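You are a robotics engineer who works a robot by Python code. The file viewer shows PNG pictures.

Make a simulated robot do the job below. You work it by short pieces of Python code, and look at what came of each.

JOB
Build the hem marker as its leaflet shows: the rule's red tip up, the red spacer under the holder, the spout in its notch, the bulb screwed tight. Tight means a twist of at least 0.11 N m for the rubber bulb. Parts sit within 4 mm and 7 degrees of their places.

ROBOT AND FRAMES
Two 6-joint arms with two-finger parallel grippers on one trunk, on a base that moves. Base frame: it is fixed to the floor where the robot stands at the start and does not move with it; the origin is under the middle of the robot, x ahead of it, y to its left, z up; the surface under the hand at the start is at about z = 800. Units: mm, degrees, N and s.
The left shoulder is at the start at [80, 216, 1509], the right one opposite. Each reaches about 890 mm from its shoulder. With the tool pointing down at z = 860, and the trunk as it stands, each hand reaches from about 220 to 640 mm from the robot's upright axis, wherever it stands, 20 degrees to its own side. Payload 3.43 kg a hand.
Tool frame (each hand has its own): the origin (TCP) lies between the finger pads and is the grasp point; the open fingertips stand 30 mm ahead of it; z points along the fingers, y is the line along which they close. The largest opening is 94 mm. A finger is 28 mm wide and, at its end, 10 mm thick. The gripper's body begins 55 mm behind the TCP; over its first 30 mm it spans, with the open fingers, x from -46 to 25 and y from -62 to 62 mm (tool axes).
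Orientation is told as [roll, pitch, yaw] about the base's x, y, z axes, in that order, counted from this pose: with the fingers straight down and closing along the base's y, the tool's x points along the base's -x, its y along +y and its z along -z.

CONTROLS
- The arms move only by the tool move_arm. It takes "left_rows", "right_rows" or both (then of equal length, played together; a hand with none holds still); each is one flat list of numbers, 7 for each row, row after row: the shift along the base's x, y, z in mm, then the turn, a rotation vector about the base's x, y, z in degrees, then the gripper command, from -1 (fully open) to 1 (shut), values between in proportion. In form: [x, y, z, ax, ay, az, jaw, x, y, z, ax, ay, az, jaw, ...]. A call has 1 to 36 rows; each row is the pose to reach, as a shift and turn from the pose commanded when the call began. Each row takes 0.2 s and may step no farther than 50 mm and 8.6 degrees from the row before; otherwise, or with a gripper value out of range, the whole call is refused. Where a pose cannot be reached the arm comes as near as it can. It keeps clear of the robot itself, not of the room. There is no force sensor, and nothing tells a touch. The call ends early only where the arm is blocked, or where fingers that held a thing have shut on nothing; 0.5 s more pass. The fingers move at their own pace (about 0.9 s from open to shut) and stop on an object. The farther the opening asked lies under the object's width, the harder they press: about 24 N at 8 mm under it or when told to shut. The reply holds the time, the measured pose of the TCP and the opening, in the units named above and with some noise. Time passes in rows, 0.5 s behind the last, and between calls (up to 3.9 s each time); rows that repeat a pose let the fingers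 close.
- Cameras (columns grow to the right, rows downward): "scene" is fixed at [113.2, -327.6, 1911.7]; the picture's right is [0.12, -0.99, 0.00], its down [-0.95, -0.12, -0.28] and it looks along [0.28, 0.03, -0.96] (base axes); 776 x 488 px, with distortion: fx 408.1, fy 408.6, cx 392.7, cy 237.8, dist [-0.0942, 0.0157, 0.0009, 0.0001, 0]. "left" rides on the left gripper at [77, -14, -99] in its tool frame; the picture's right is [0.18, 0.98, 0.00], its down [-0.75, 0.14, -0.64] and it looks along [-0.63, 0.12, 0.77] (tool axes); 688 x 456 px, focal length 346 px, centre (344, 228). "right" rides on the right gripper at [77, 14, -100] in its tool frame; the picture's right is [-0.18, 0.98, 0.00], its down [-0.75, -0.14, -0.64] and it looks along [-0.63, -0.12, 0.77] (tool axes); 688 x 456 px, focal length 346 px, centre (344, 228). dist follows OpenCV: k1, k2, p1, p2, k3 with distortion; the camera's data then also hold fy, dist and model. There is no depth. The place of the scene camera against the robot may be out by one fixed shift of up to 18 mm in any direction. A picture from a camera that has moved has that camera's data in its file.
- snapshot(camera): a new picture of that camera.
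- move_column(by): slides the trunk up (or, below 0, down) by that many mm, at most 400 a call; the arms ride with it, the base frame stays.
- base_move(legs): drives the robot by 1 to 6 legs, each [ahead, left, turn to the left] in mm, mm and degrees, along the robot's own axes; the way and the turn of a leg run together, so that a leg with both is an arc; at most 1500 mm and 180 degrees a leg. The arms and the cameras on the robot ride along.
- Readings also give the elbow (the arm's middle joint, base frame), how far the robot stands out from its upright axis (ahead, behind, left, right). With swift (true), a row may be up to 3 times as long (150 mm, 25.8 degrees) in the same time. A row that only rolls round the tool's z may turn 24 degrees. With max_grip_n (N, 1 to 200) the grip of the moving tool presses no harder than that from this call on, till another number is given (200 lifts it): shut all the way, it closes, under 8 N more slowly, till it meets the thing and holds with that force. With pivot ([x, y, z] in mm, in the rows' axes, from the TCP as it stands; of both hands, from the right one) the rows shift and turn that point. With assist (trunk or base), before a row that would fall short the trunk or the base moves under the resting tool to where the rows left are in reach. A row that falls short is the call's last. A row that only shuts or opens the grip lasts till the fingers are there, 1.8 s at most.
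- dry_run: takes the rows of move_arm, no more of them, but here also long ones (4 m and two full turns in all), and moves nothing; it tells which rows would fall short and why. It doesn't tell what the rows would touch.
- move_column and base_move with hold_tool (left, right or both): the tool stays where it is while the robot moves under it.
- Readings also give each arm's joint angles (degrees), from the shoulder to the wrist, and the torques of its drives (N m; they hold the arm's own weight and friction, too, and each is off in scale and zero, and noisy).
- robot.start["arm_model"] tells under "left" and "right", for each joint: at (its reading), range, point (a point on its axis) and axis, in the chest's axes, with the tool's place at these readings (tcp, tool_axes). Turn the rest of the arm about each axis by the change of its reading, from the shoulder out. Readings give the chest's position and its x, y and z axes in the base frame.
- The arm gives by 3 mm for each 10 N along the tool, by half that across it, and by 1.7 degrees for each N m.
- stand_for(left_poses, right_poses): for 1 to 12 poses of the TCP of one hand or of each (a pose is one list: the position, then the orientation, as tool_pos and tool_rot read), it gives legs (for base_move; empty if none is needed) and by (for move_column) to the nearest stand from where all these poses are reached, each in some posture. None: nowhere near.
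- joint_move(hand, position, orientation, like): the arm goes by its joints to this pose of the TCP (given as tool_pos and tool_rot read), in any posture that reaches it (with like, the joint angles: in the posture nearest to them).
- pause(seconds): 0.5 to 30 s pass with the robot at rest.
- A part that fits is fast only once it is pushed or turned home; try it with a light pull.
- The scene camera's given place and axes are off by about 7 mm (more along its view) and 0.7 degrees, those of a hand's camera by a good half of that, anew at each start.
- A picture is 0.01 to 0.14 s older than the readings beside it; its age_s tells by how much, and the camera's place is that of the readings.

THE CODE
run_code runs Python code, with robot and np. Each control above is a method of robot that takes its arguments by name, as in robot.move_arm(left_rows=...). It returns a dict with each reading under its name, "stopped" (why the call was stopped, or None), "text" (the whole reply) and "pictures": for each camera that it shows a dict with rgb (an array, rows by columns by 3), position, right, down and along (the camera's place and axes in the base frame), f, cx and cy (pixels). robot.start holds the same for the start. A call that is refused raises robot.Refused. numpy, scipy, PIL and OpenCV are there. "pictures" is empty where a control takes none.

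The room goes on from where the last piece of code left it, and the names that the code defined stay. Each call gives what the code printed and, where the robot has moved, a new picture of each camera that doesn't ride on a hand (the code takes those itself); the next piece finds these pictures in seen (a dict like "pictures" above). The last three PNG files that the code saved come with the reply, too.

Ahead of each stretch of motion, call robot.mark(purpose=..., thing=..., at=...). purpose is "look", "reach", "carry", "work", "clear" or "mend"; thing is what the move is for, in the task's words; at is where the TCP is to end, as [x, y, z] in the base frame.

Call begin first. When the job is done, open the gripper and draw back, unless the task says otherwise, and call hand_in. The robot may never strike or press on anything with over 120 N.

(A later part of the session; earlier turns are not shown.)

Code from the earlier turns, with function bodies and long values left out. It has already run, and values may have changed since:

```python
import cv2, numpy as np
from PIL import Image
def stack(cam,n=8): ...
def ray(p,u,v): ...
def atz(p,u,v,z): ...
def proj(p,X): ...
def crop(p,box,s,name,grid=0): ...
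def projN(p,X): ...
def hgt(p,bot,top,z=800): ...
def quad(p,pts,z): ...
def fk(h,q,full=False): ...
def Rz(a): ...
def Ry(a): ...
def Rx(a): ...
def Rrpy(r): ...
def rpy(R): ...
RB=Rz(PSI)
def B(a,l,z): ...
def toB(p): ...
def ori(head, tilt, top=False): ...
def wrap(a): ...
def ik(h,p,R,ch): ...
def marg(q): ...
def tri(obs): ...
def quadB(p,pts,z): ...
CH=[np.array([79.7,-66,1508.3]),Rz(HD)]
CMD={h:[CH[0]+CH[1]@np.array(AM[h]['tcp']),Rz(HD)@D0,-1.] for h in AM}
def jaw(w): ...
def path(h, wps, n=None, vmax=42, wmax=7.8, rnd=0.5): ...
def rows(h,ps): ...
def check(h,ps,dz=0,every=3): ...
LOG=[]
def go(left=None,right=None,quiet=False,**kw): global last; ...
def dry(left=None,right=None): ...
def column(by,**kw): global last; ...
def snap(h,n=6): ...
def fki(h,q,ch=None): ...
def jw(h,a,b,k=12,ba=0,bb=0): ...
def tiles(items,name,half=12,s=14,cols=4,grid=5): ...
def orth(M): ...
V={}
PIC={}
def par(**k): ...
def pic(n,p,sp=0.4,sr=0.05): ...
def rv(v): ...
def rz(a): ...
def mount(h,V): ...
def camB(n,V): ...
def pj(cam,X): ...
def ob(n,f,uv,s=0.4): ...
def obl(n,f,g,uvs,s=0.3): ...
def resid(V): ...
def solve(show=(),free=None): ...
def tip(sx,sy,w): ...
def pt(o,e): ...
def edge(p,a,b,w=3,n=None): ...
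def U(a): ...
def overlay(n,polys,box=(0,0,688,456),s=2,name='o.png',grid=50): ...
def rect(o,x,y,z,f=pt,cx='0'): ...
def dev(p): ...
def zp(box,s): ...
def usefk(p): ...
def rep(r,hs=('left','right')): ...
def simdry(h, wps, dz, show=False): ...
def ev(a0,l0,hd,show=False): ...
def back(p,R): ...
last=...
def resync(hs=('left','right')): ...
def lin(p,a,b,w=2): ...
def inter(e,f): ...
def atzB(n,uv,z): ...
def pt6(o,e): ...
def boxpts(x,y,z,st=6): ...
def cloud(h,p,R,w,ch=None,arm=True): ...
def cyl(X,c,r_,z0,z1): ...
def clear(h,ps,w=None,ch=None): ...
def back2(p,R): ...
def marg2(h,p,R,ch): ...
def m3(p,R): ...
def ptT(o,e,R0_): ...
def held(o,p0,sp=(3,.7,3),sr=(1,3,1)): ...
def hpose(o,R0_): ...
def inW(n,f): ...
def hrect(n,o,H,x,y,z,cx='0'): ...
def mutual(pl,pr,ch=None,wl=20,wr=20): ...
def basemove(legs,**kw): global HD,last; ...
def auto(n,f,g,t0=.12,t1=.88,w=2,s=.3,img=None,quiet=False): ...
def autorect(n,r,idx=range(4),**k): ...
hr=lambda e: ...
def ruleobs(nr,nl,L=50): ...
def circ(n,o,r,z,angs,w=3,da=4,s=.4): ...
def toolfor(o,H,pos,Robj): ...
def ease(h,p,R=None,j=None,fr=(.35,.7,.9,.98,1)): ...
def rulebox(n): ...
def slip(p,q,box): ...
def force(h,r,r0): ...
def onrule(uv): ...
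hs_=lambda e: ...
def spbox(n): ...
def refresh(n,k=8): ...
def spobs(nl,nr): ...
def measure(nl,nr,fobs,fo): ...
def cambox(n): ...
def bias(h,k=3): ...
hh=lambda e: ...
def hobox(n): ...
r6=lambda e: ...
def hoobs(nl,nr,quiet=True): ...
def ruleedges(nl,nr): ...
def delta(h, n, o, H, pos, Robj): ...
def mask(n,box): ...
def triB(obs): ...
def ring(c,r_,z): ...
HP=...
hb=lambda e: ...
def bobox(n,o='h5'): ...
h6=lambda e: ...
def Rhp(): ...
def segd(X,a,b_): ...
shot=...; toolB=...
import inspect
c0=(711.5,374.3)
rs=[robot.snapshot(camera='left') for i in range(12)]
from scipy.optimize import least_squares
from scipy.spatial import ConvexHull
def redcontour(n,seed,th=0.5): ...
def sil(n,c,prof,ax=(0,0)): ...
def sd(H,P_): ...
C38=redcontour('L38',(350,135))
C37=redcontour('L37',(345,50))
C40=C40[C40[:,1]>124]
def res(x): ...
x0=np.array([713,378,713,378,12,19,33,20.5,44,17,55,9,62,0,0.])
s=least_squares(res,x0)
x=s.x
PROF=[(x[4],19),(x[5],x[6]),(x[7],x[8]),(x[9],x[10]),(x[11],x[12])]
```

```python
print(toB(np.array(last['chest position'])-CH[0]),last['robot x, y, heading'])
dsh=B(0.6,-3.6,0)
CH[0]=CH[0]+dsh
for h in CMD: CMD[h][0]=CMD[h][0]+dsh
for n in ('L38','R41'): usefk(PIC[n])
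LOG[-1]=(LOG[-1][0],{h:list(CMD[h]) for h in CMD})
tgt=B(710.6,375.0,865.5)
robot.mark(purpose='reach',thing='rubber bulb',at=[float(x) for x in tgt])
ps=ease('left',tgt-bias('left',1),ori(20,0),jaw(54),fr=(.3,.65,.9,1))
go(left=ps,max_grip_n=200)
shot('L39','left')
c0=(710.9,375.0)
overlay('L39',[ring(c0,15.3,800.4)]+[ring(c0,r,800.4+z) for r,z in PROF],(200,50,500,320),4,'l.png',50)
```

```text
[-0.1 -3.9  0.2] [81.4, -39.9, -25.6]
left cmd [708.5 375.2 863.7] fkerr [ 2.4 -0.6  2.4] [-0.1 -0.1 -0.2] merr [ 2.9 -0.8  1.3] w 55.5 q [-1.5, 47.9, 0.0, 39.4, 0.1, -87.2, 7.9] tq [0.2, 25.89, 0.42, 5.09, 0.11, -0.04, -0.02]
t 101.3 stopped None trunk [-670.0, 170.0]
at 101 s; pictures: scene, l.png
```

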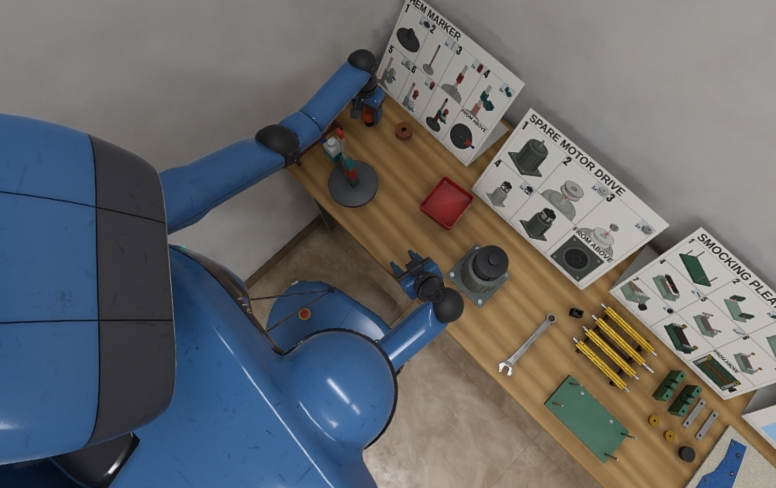

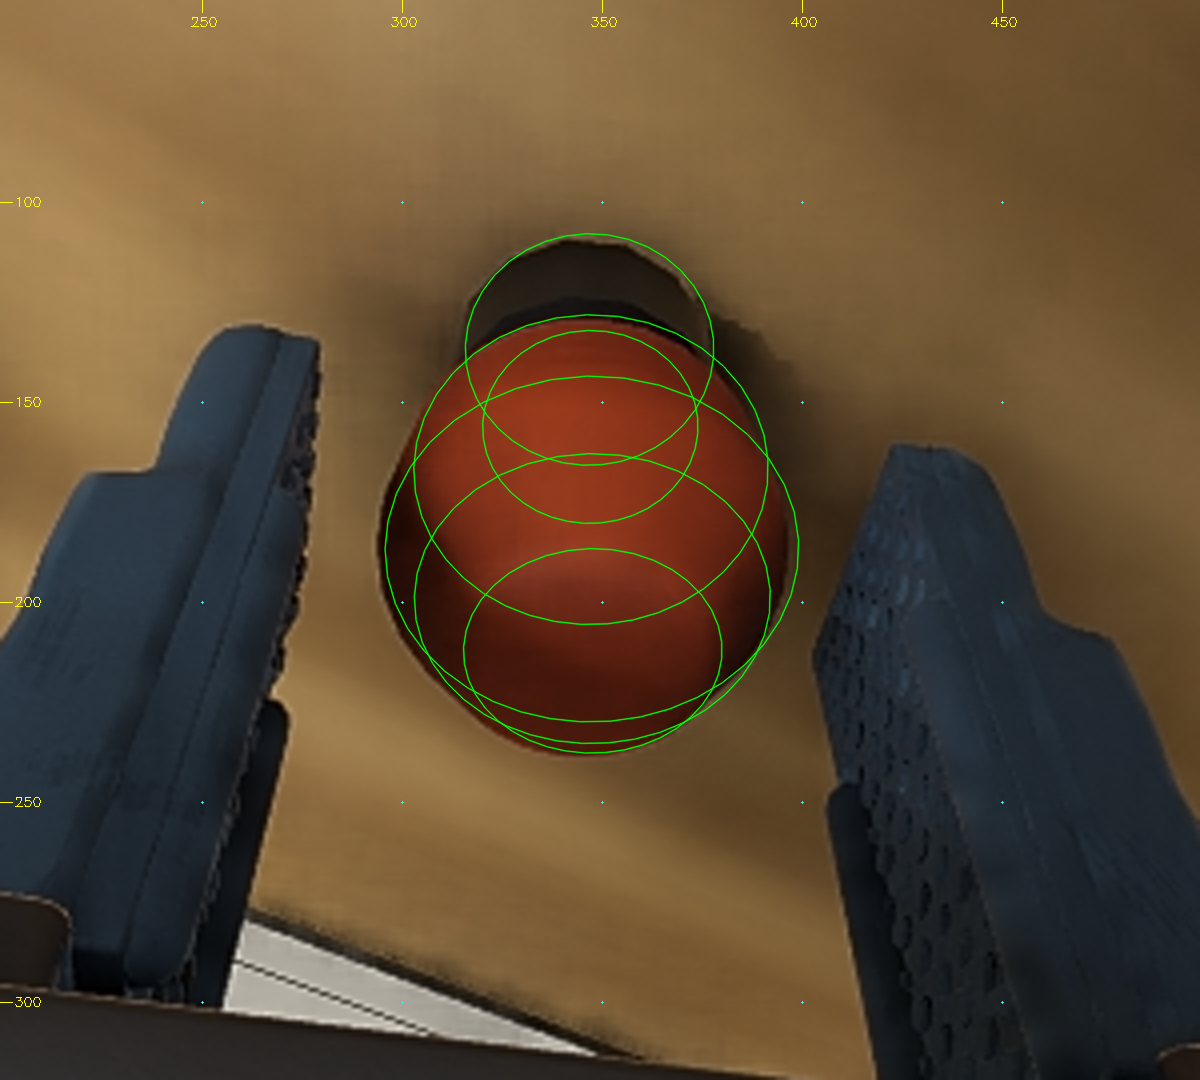

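```python
go(left=[[CMD['left'][0],CMD['left'][1],1.0]])
shot('L40','left')
overlay('L40',[ring(c0,15.0,800.4)]+[ring(c0,r,800.4+z) for r,z in PROF[2:3]+PROF[4:]],(200,50,500,320),4,'l.png',50)
```

```text
left cmd [708.5 375.2 863.7] fkerr [2.7 0.5 2.3] [-0.1 -0.1 -0.1] merr [ 3.2 -0.7  1.2] w 39.4 q [-1.4, 48.1, 0.0, 39.0, 0.1, -87.0, 7.9] tq [0.25, 26.18, 0.34, 5.36, 0.12, -0.11, -0.02]
t 102.3 stopped None trunk [-670.0, 170.0]
at 102 s; pictures: scene, l.png
```

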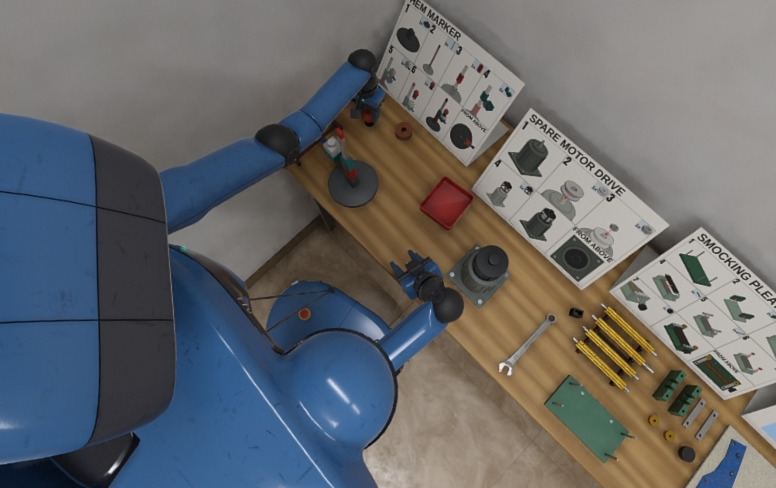

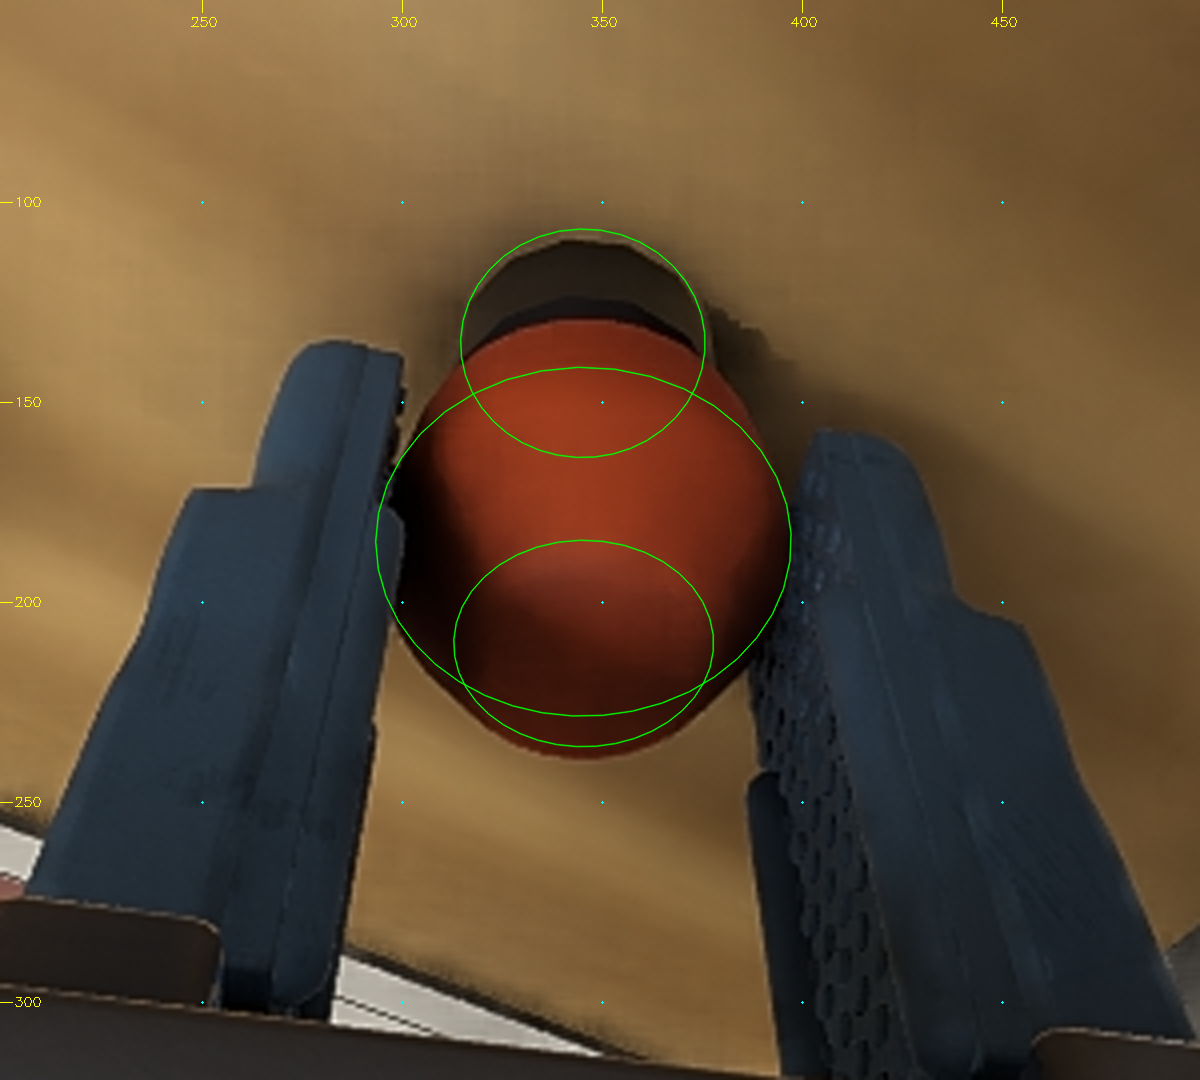

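```python
robot.mark(purpose='carry',thing='rubber bulb',at=[float(x) for x in B(534.5,312,1045)])
column(170)
shot('L41','left'); shot('R42','right')
print(toB(np.array(last['chest position'])-CH[0]),last['robot x, y, heading'])
a=np.hstack([PIC['L40']['rgb'][80:270,250:440],PIC['L41']['rgb'][80:270,250:440]])
Image.fromarray(cv2.resize(a,None,fx=4,fy=4,interpolation=cv2.INTER_CUBIC)).save('l.png')
wl=[(B(600,366,1052),ori(100,0),None),(B(548,343,1054),ori(131,0),None)]
wr=[(B(535,150,1010),ori(90.6,48),jaw(45)),(B(536,200,988),ori(90.6,48),jaw(45))]
n=max(path('left',wl,'n'),path('right',wr,'n'));print(n)
pl=path('left',wl,n);pr=path('right',wr,n)
check('left',pl);check('right',pr);clear('left',pl,40);clear('right',pr,45);print(mutual(pl,pr,None,40,45))
dry(pl,pr)
fin=[[B(535,312,z),ori(hd,0),1] for z in (1045,1032) for hd in (131,91,51)]
check('left',fin,every=1)
for tl in (45,50,55,60):
    g=[[B(536,254.5-17*np.sin(np.radians(tl)),943+17*np.cos(np.radians(tl))),ori(90.6,tl),0]]
    check('right',g);print(tl,mutual(fin,g*6,None,50,45))
```

```text
left cmd [ 708.5  375.2 1033.7] fkerr [2.  0.4 1.3] [-0.1 -0.1 -0.1] merr [ 2.7 -1.4  0.8] w 39.4 q [-1.4, 47.9, 0.0, 39.2, 0.1, -87.0, 7.9] tq [0.32, 26.1, 0.39, 5.57, 0.11, -0.16, -0.03]
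right cmd [ 467.4  -44.7 1070. ] fkerr [-3.2  1.3 -2.5] [-0.1  0.   0.3] merr [-1.1  1.4 -3.7] w 45.2 q [17.4, -19.9, 0.0, 126.9, 45.2, -98.0, -73.9] tq [-0.03, 1.75, 0.29, 6.31, 0.88, 0.21, 0.04]
t 105.0 stopped None trunk [-840.0, 0.0]
[ 1.1 -1.3  0.5] [81.4, -39.9, -25.6]
16
0 [ 704.  375. 1035.] [ -1.  46.   0.  43.   0. -89.  12.] m13 el [ 394.  309. 1282.] wr [ 704.  375. 1240.]
3 [ 673.  372. 1040.] [ -1.  38.   0.  58.   0. -96.  34.] m19 el [ 361.  304. 1246.] wr [ 674.  372. 1245.]
6 [ 643.  370. 1045.] [  -1.   32.    0.   70.   -0. -102.   55.] m13 el [ 333.  299. 1221.] wr [ 643.  370. 1250.]
9 [ 613.  367. 1050.] [  -0.   27.    0.   79.    0. -106.   77.] m9 el [ 306.  295. 1202.] wr [ 613.  367. 1255.]
12 [ 579.  357. 1053.] [  -0.   21.    0.   89.    0. -110.  100.] m5 el [ 276.  287. 1184.] wr [ 579.  357. 1258.]
15 [ 548.  343. 1054.] [  -1.   16.    0.   97.    0. -113.  119.] m2 el [ 248.  278. 1171.] wr [ 548.  343. 1259.]
0 [ 470.  -37. 1067.] [ 16. -19.   0. 126.  45. -97. -73.] m18 el [ 132. -167. 1154.] wr [ 446. -180. 1212.]
3 [ 487.   12. 1052.] [  5. -15.   0. 120.  44. -90. -69.] m25 el [ 156. -178. 1149.] wr [ 470. -134. 1195.]
6 [ 504.   61. 1037.] [ -3. -10.   0. 113.  43. -84. -67.] m31 el [ 188. -178. 1145.] wr [ 493.  -87. 1178.]
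9 [ 521.  110. 1022.] [-10.  -4.   0. 104.  43. -79. -66.] m36 el [ 224. -166. 1144.] wr [ 517.  -41. 1161.]
12 [ 535.  159. 1006.] [-15.   2.   0.  94.  43. -74. -66.] m41 el [ 256. -147. 1147.] wr [ 536.    7. 1143.]
15 [536. 200. 988.] [-21.   5.   0.  87.  42. -67. -65.] m48 el [ 273. -130. 1151.] wr [ 538.   48. 1125.]
left clear {'bottle': (42.1, 12), 'rule': (26.8, 15)}
right clear {'rule': (25.3, 15), 'holder': (59.8, 15), 'bottle': (56.5, 15)}
94.96718114769772
every row is in reach
0 [ 535.  312. 1045.] [  -5.   13.    0.   99.    0. -112.  123.] m3 el [ 231.  267. 1164.] wr [ 535.  312. 1250.]
1 [ 535.  312. 1045.] [  -5.   13.    0.   99.    0. -112.   83.] m3 el [ 231.  267. 1164.] wr [ 535.  312. 1250.]
2 [ 535.  312. 1045.] [  -5.   13.    0.   99.    0. -112.   43.] m3 el [ 231.  267. 1164.] wr [ 535.  312. 1250.]
3 [ 535.  312. 1032.] [  -5.   12.    0.   98.    0. -110.  123.] m5 el [ 228.  266. 1163.] wr [ 535.  312. 1237.]
4 [ 535.  312. 1032.] [  -5.   12.    0.   98.    0. -110.   83.] m5 el [ 228.  266. 1163.] wr [ 535.  312. 1237.]
5 [ 535.  312. 1032.] [  -5.   12.    0.   98.    0. -110.   43.] m5 el [ 228.  266. 1163.] wr [ 535.  312. 1237.]
0 [536. 242. 955.] [-26.  11.   0.  75.  39. -60. -63.] m45 el [ 296. -103. 1160.] wr [ 538.   98. 1100.]
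45 36.183721440493876
0 [536. 241. 954.] [-25.  10.   0.  73.  46. -58. -69.] m43 el [ 293. -108. 1158.] wr [ 538.   85. 1086.]
50 43.41357261123138
0 [536. 241. 953.] [-24.  10.   0.  71.  53. -55. -76.] m41 el [ 292. -112. 1157.] wr [ 538.   73. 1070.]
55 47.049809713301485
0 [536. 240. 951.] [-22.   9.   0.  68.  62. -54. -83.] m38 el [ 292. -114. 1157.] wr [ 538.   62. 1054.]
60 48.096946126288714
at 105 s; pictures: scene, l.png
```

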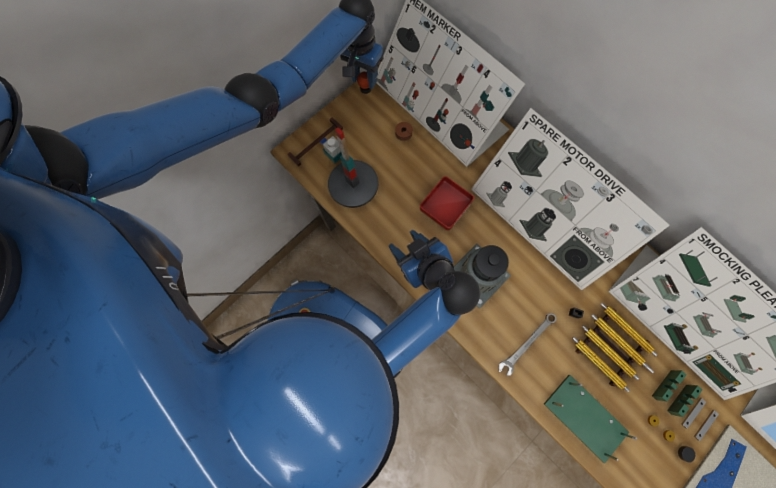

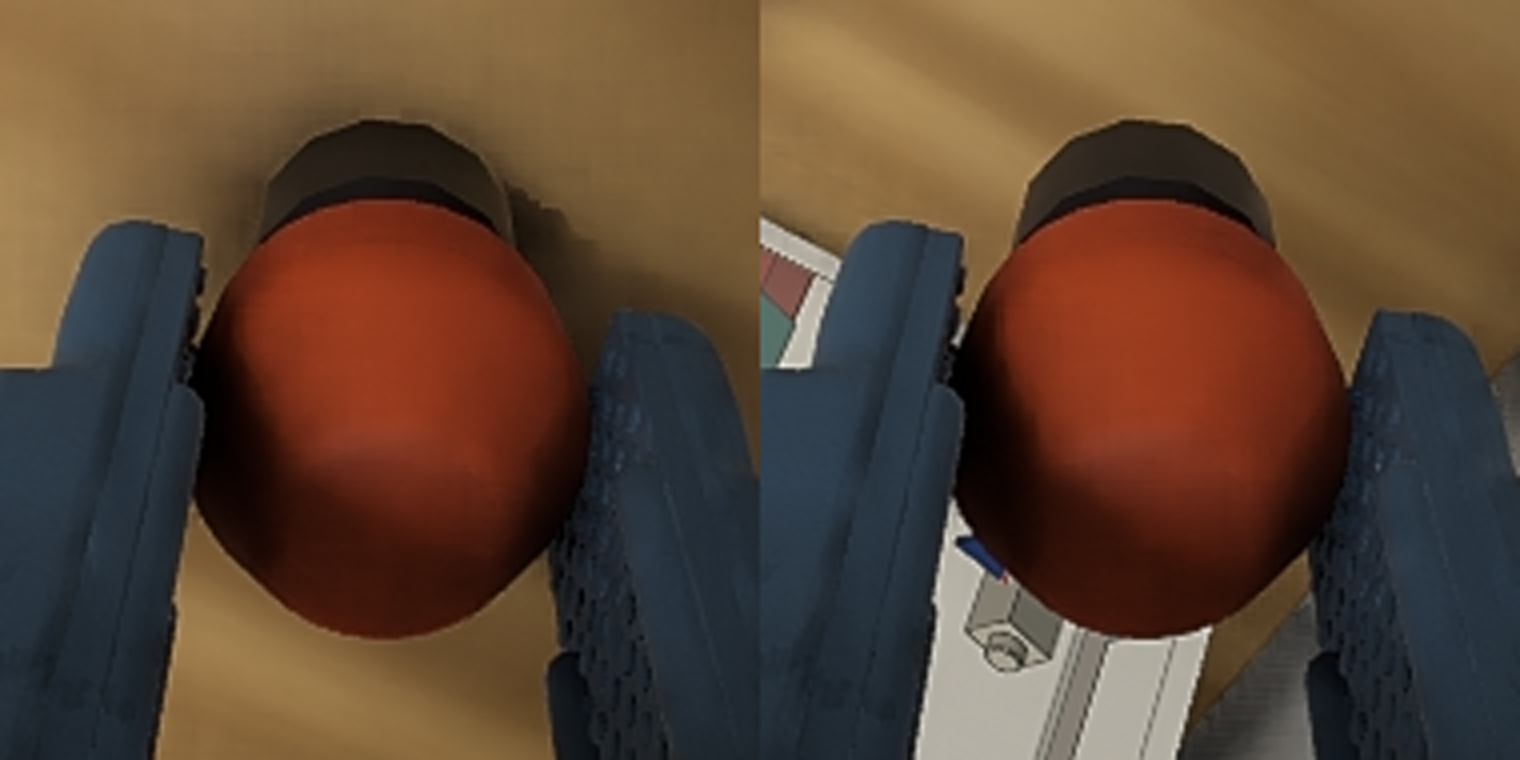

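```python
go(left=pl,right=pr)
shot('L42','left'); shot('R43','right')
neck=[ring((534.5,310.5),10,979.8)]
overlay('L42',neck,(0,0,688,456),2,'l.png',50)
overlay('R43',neck,(0,0,688,456),2,'r.png',50)
```

```text
left cmd [ 548.  343. 1054.] fkerr [ 1.7 -1.3  2.3] [ 0.2 -0.1 -0.1] merr [ 1.4 -3.2  1.1] w 39.4 q [-1.5, 16.4, 0.0, 96.6, -0.2, -112.9, 118.9] tq [-0.09, 15.82, 0.36, 5.46, 0.04, 0.01, -0.04]
right cmd [536. 200. 988.] fkerr [-4.1  1.6 -0.3] [-0.2  0.1 -0.1] merr [-4.4  0.6 -0.7] w 45.2 q [-21.2, 5.1, 0.0, 87.0, 41.8, -67.1, -64.0] tq [-0.38, 8.99, 0.17, 6.99, 0.72, 0.54, 0.03]
t 108.7 stopped None trunk [-840.0, 0.0]
at 109 s; pictures: scene, l.png, r.png
```

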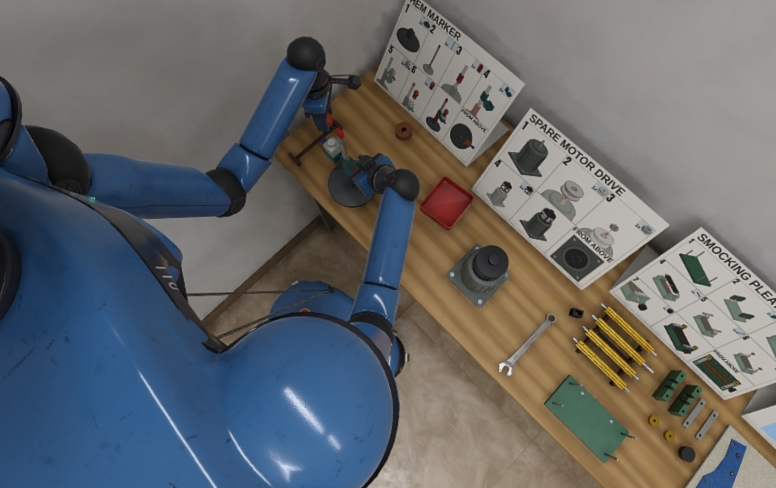

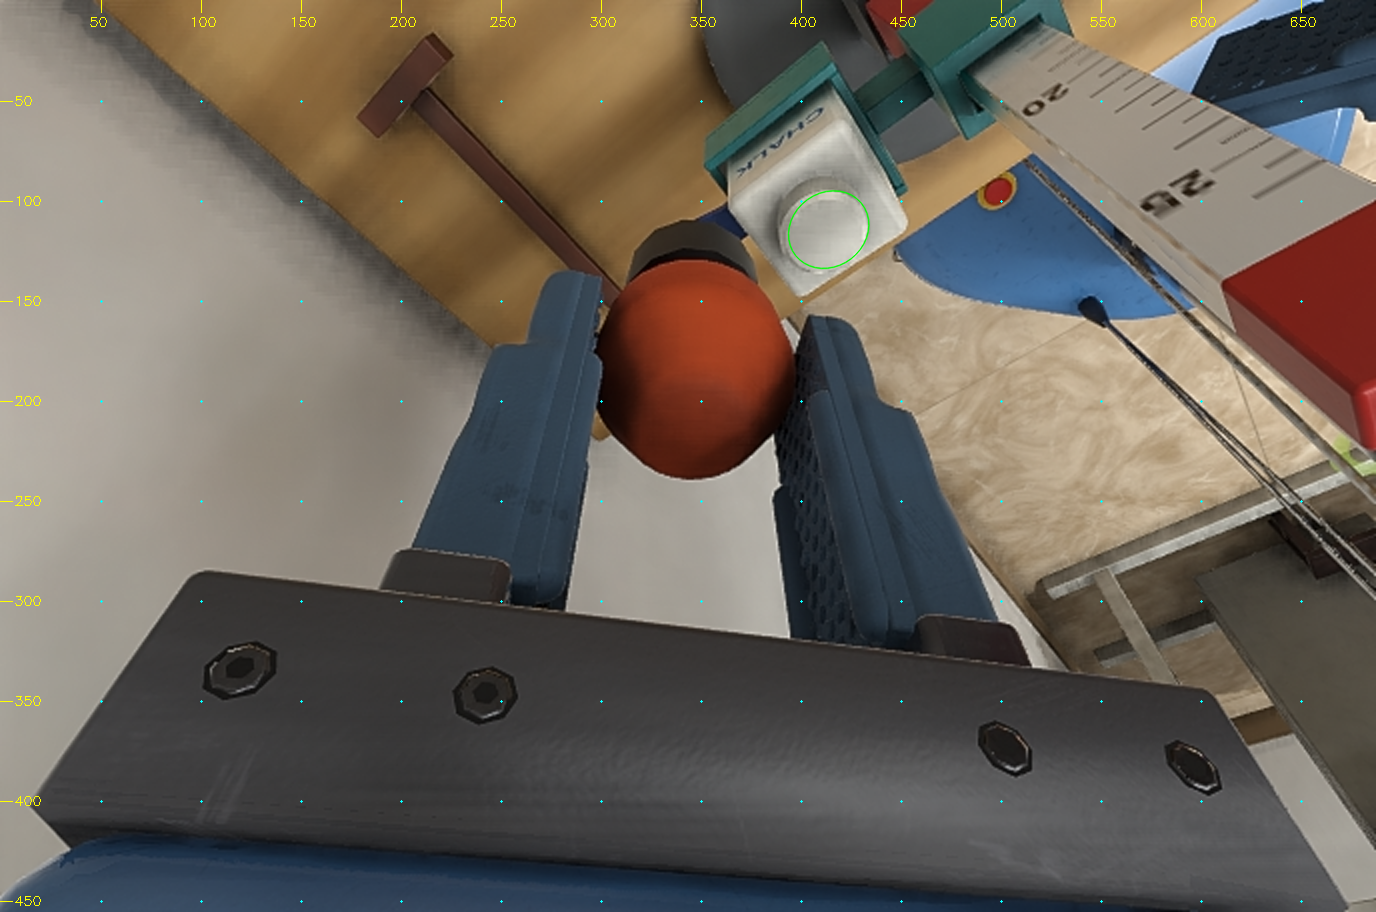

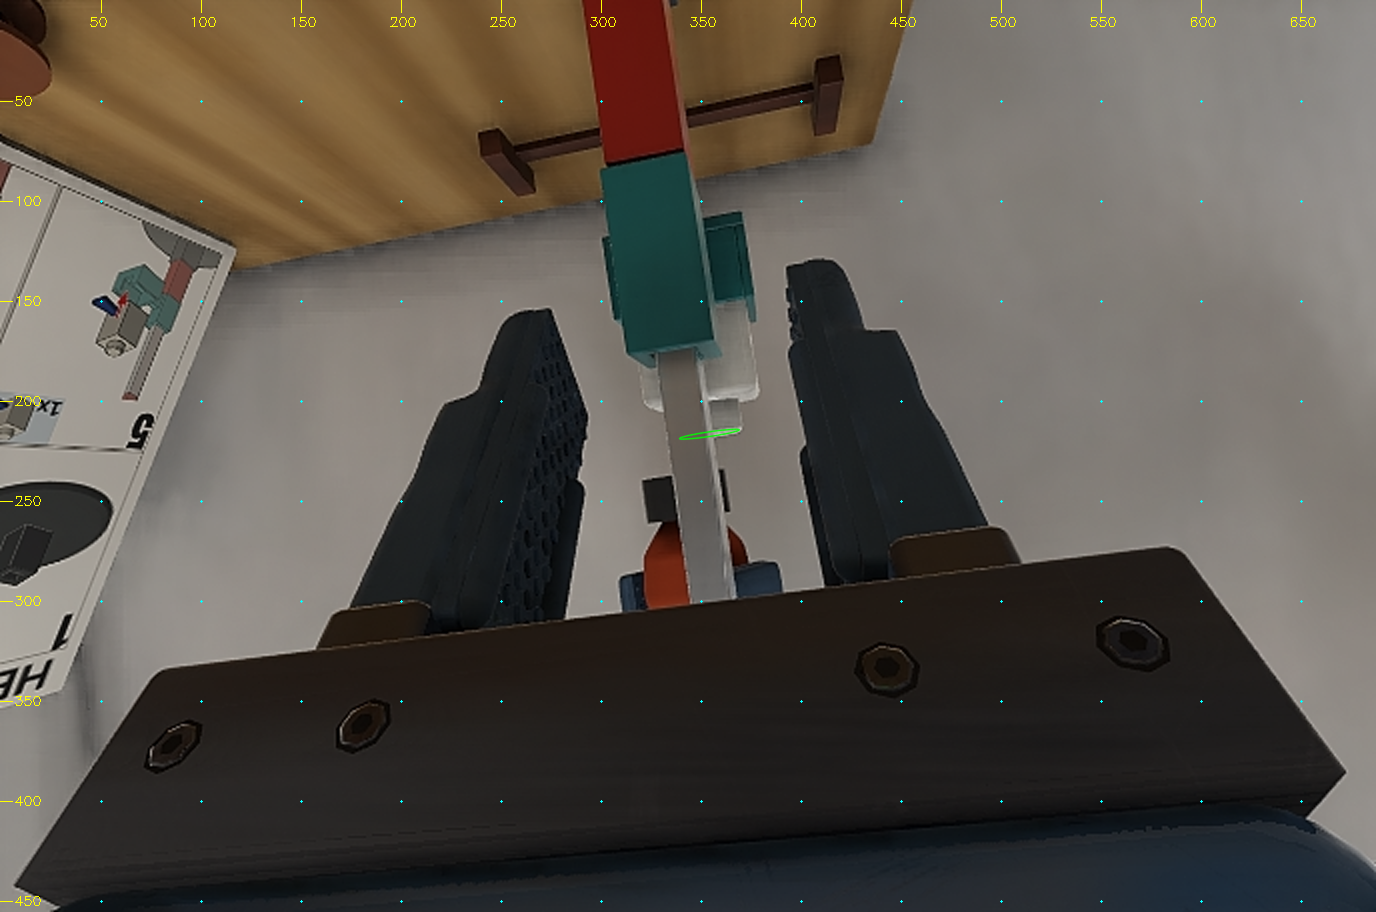

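```python
def ringT(n,cT,r,z):
    p,R=toolB(n,V);return [p+R@np.array([cT[0]+r*np.cos(a),cT[1]+r*np.sin(a),z]) for a in np.linspace(0,2*np.pi,40)]
p40,R40_=toolB('L39',V);print(p40)
ZB=p40[2]-800.4;print(ZB)
crop(PIC['L42'],(300,10,470,160),8,'l.png',20)
crop(PIC['R43'],(290,150,400,305),8,'r.png',20)
overlay('R43',neck+[ringT('L42',(0,0),15,ZB),ringT('L42',(0,0),15,ZB-17)],(290,150,400,305),6,'o.png',20)
```

```text
[710.9 374.6 866.1]
65.67589967810977
at 109 s; pictures: l.png, r.png, o.png
```

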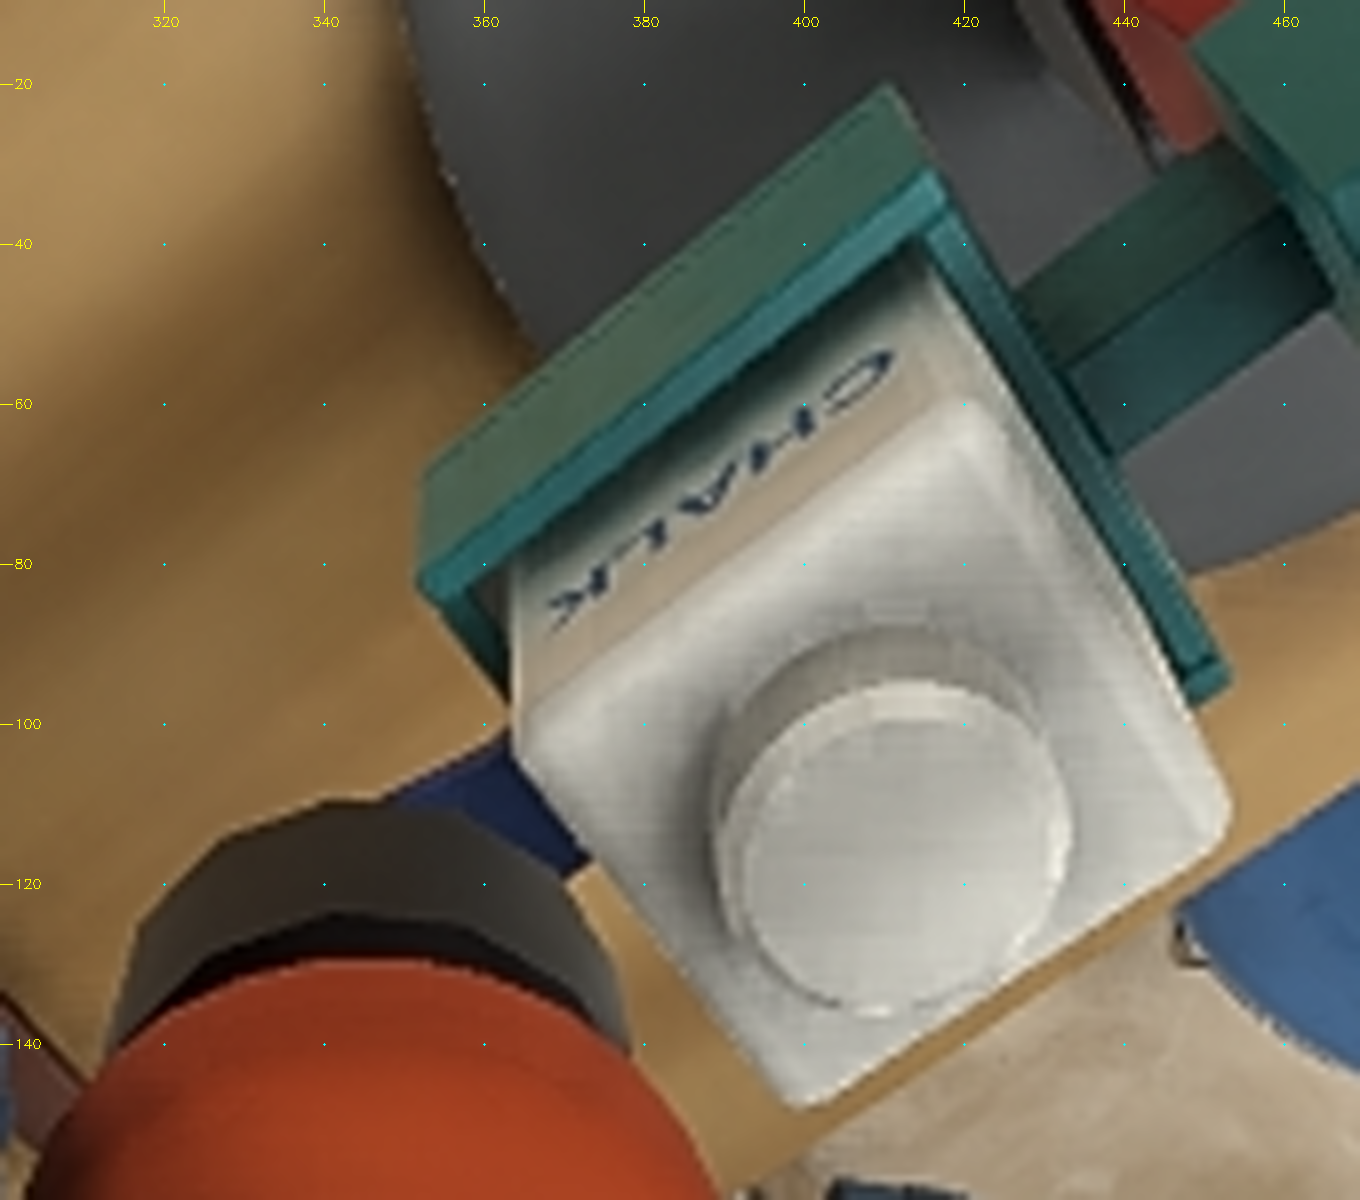

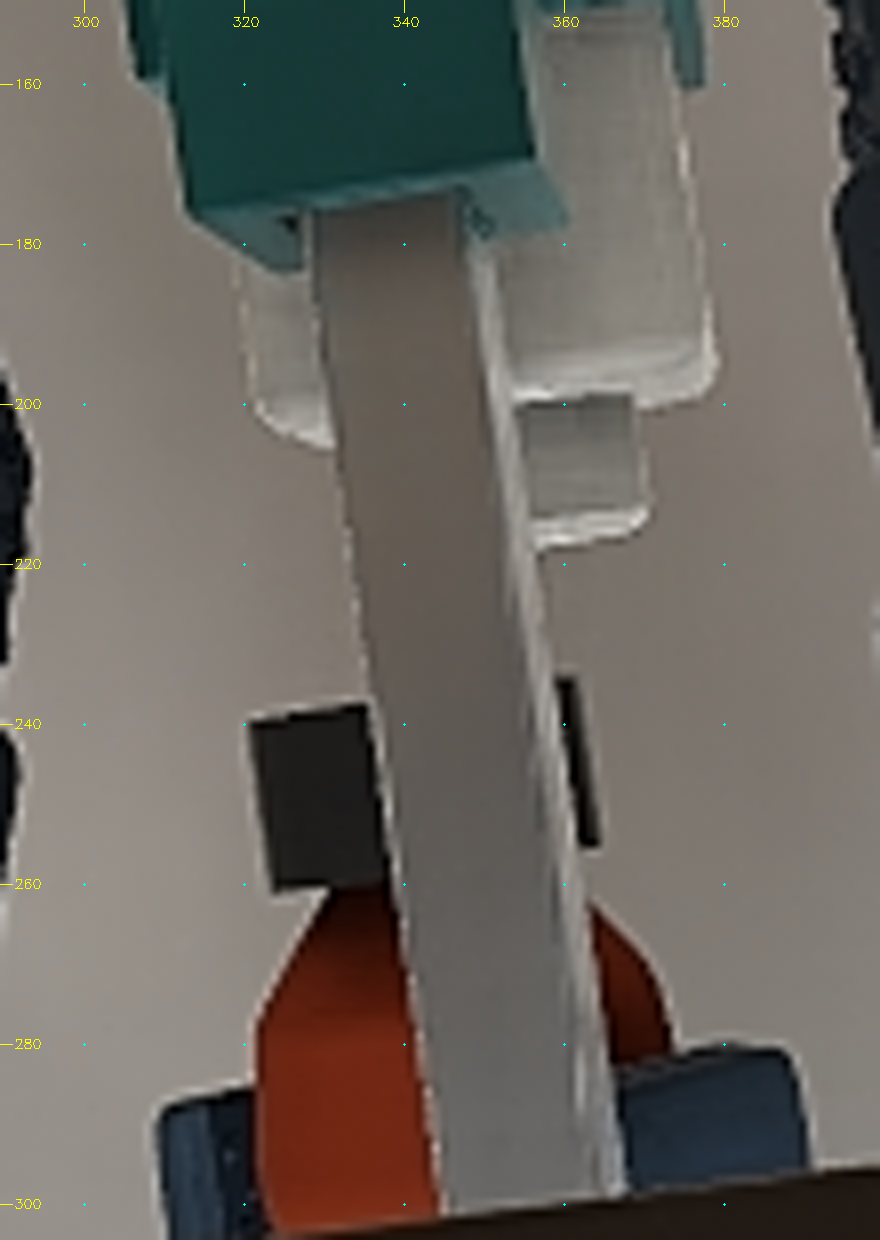

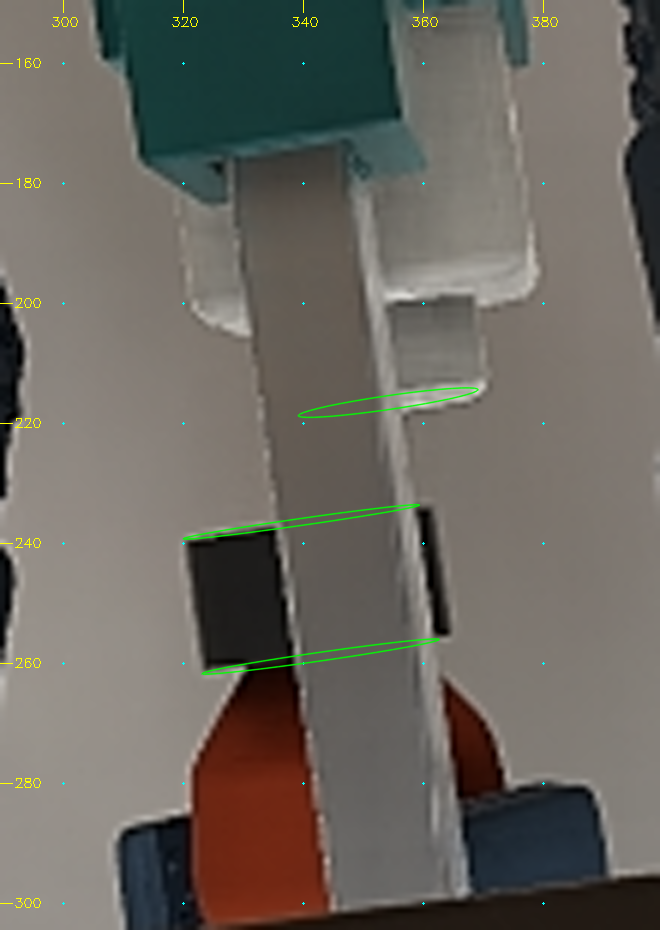

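```python
np.set_printoptions(precision=2,suppress=True)
z_=zp((300,10),8)
def cfit(P_):
    P_=np.array(P_)[:,:2];A=np.c_[2*P_,np.ones(len(P_))];s=np.linalg.lstsq(A,(P_**2).sum(1),rcond=None)[0];return s[:2],np.sqrt(s[2]+s[:2]@s[:2])
nk=[z_(*q) for q in [(743,875),(1053,848),(912,718),(882,1010),(790,770),(1012,755),(1010,955),(780,968)]]
print('neck',cfit([atzB('L42',q,979.8) for q in nk]))
pT,RT=toolB('L42',V);print(pT)
cp=[z_(*q) for q in [(135,932),(218,840),(335,799),(466,811),(565,878),(618,985)]]
def atT(n,uv,z):
    c,M=mount(PIC[n]['h'],V);d=M@np.array([(uv[0]-343.5)/346.1,(uv[1]-227.5)/346.1,1]);return c+d*(z-c[2])/d[2]
cT,rr=cfit([atT('L42',q,ZB) for q in cp]);print('cap in tool',cT,rr,[np.degrees(np.arctan2(*(atT('L42',q,ZB)[:2]-cT)[::-1])).round() for q in cp])
C42=redcontour('L41',(345,170));C42=C42[(C42[:,1]<160)|(C42[:,1]>225)]
# cup rim
for q in [(932,165),(416,578),(1232,678)]: print('rim',atzB('L42',z_(*q),942))
# rule top in L42
z2=zp((0,0),2)
for q in [(1352,392),(1374,452)]: print('rule top',atzB('L42',z2(*q),1094))
for q in [(1224,282),(1228,326)]: print('rule red',atzB('L42',z2(*q),1072))
# sleeve in R43
z3=zp((290,150),8)
def atl(n,uv,l):
    c,M=camB(n,V);d=M@np.array([(uv[0]-343.5)/346.1,(uv[1]-227.5)/346.1,1]);return c+d*(l-c[1])/d[1]
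for q in [(184,210),(540,157)]: print('sleeve top',atl('R43',z3(*q),241))
for q in [(601,167),(686,152)]: print('sleeve bot',atl('R43',z2(*q),240))
print('neck edge',atl('R43',z3(651,508),311),'cap',[atl('R43',z3(*q),341.7) for q in [(247,722),(577,677),(274,893),(603,846)]])
print('bottle',[atl('R43',z3(*q),l) for q,l in [((252,395),294),((720,365),327)]])
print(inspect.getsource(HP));print({k:round(v,2) for k,v in V.items() if k[0] in 'hH' or k.startswith('ru') or k.startswith('b')})
```

```text
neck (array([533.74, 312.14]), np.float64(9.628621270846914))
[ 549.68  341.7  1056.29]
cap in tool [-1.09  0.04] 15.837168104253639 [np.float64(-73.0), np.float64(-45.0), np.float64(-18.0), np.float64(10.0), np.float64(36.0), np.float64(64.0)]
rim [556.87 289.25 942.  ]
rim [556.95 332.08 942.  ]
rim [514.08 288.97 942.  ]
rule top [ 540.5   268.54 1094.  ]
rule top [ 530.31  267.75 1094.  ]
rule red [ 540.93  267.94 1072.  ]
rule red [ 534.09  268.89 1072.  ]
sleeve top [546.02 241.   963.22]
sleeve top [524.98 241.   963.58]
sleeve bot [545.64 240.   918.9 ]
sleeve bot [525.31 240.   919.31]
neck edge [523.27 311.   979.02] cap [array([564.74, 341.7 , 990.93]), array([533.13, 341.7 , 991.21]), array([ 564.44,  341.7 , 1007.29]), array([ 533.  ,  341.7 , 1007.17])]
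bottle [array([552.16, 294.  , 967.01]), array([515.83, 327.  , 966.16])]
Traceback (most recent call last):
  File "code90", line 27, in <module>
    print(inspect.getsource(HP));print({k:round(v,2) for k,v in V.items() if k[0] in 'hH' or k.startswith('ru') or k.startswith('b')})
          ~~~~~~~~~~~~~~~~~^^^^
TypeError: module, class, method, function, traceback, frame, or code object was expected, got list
at 109 s; pictures: none, as the robot has not moved
```

```python
NK=np.array([534.0,312.1,979.9]);TL=rv([-1.5,0,0]);AX=TL@[0,0,1.];print(AX)
def bulbpose(hd,zc,off=(0,0)):
    # tool pose that puts the cap's bottom centre on the neck's axis at height zc
    R=RB@TL@RB.T@ori(hd,0);c=RB@(NK+AX*(zc-NK[2]))
    return c-R@np.array([off[0],off[1],ZB]),R
p,R=bulbpose(131,983,cT);print(toB(p))
bl=bias('left',1);br=bias('right',1)
fr=(.2,.5,.78,.95,1)
pl=ease('left',p-bl,R,None,fr);pr=ease('right',B(535.5,241,959)-br,ori(90.3,48),jaw(45),fr)
check('left',pl,every=2);clear('left',pl,40);clear('right',pr,45);print(mutual(pl,pr,None,40,45))
if dry(pl,pr):
    robot.mark(purpose='carry',thing='rubber bulb',at=[float(x) for x in bulbpose(131,975,cT)[0]])
    go(left=pl,right=pr)
    shot('L43','left'); shot('R44','right')
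    pT,RT=toolB('L43',V);print('cap',pT+RT@[cT[0],cT[1],ZB])
    crop(PIC['L43'],(200,0,688,330),3,'l.png',50)
    crop(PIC['R44'],(270,130,420,300),7,'r.png',20)
```

```text
[0.   0.03 1.  ]
[ 534.74  313.1  1048.67]
0 [ 545.  337. 1052.] [  -2.   15.    0.   97.    0. -113.  119.] m2 el [ 244.  276. 1169.] wr [ 545.  338. 1258.]
2 [ 536.  321. 1048.] [  -3.   14.    0.   99.    1. -113.  121.] m2 el [ 234.  271. 1165.] wr [ 536.  325. 1253.]
4 [ 533.  314. 1046.] [  -4.   13.    0.  100.    2. -113.  122.] m2 el [ 230.  269. 1164.] wr [ 533.  320. 1251.]
left clear {'rule': (12.4, 4), 'bottle': (34.9, 4)}
right clear {'rule': (8.6, 4), 'holder': (12.0, 4), 'bottle': (18.1, 4)}
49.89889709635893
every row is in reach
left cmd [ 533.06  314.4  1046.38] fkerr [ 1.74 -0.59  1.18] [ 0.29  0.   -0.23] merr [ 3.11 -1.22  0.82] w 39.4 q [-4.1, 13.2, 0.0, 99.5, 1.3, -112.9, 122.0] tq [0.55, 14.86, 0.31, 5.22, 0.19, -0.04, -0.02]
right cmd [539.56 239.37 959.28] fkerr [-3.72  1.14 -0.87] [-0.17  0.07  0.28] merr [-2.77  1.55 -1.18] w 45.2 q [-25.3, 10.2, 0.0, 75.2, 42.7, -59.4, -65.7] tq [0.07, 10.96, 0.4, 6.36, 0.77, 0.51, -0.06]
t 110.0 stopped None trunk [-840.0, 0.0]
cap [534.05 313.22 981.88]
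at 110 s; pictures: scene, l.png, r.png
```

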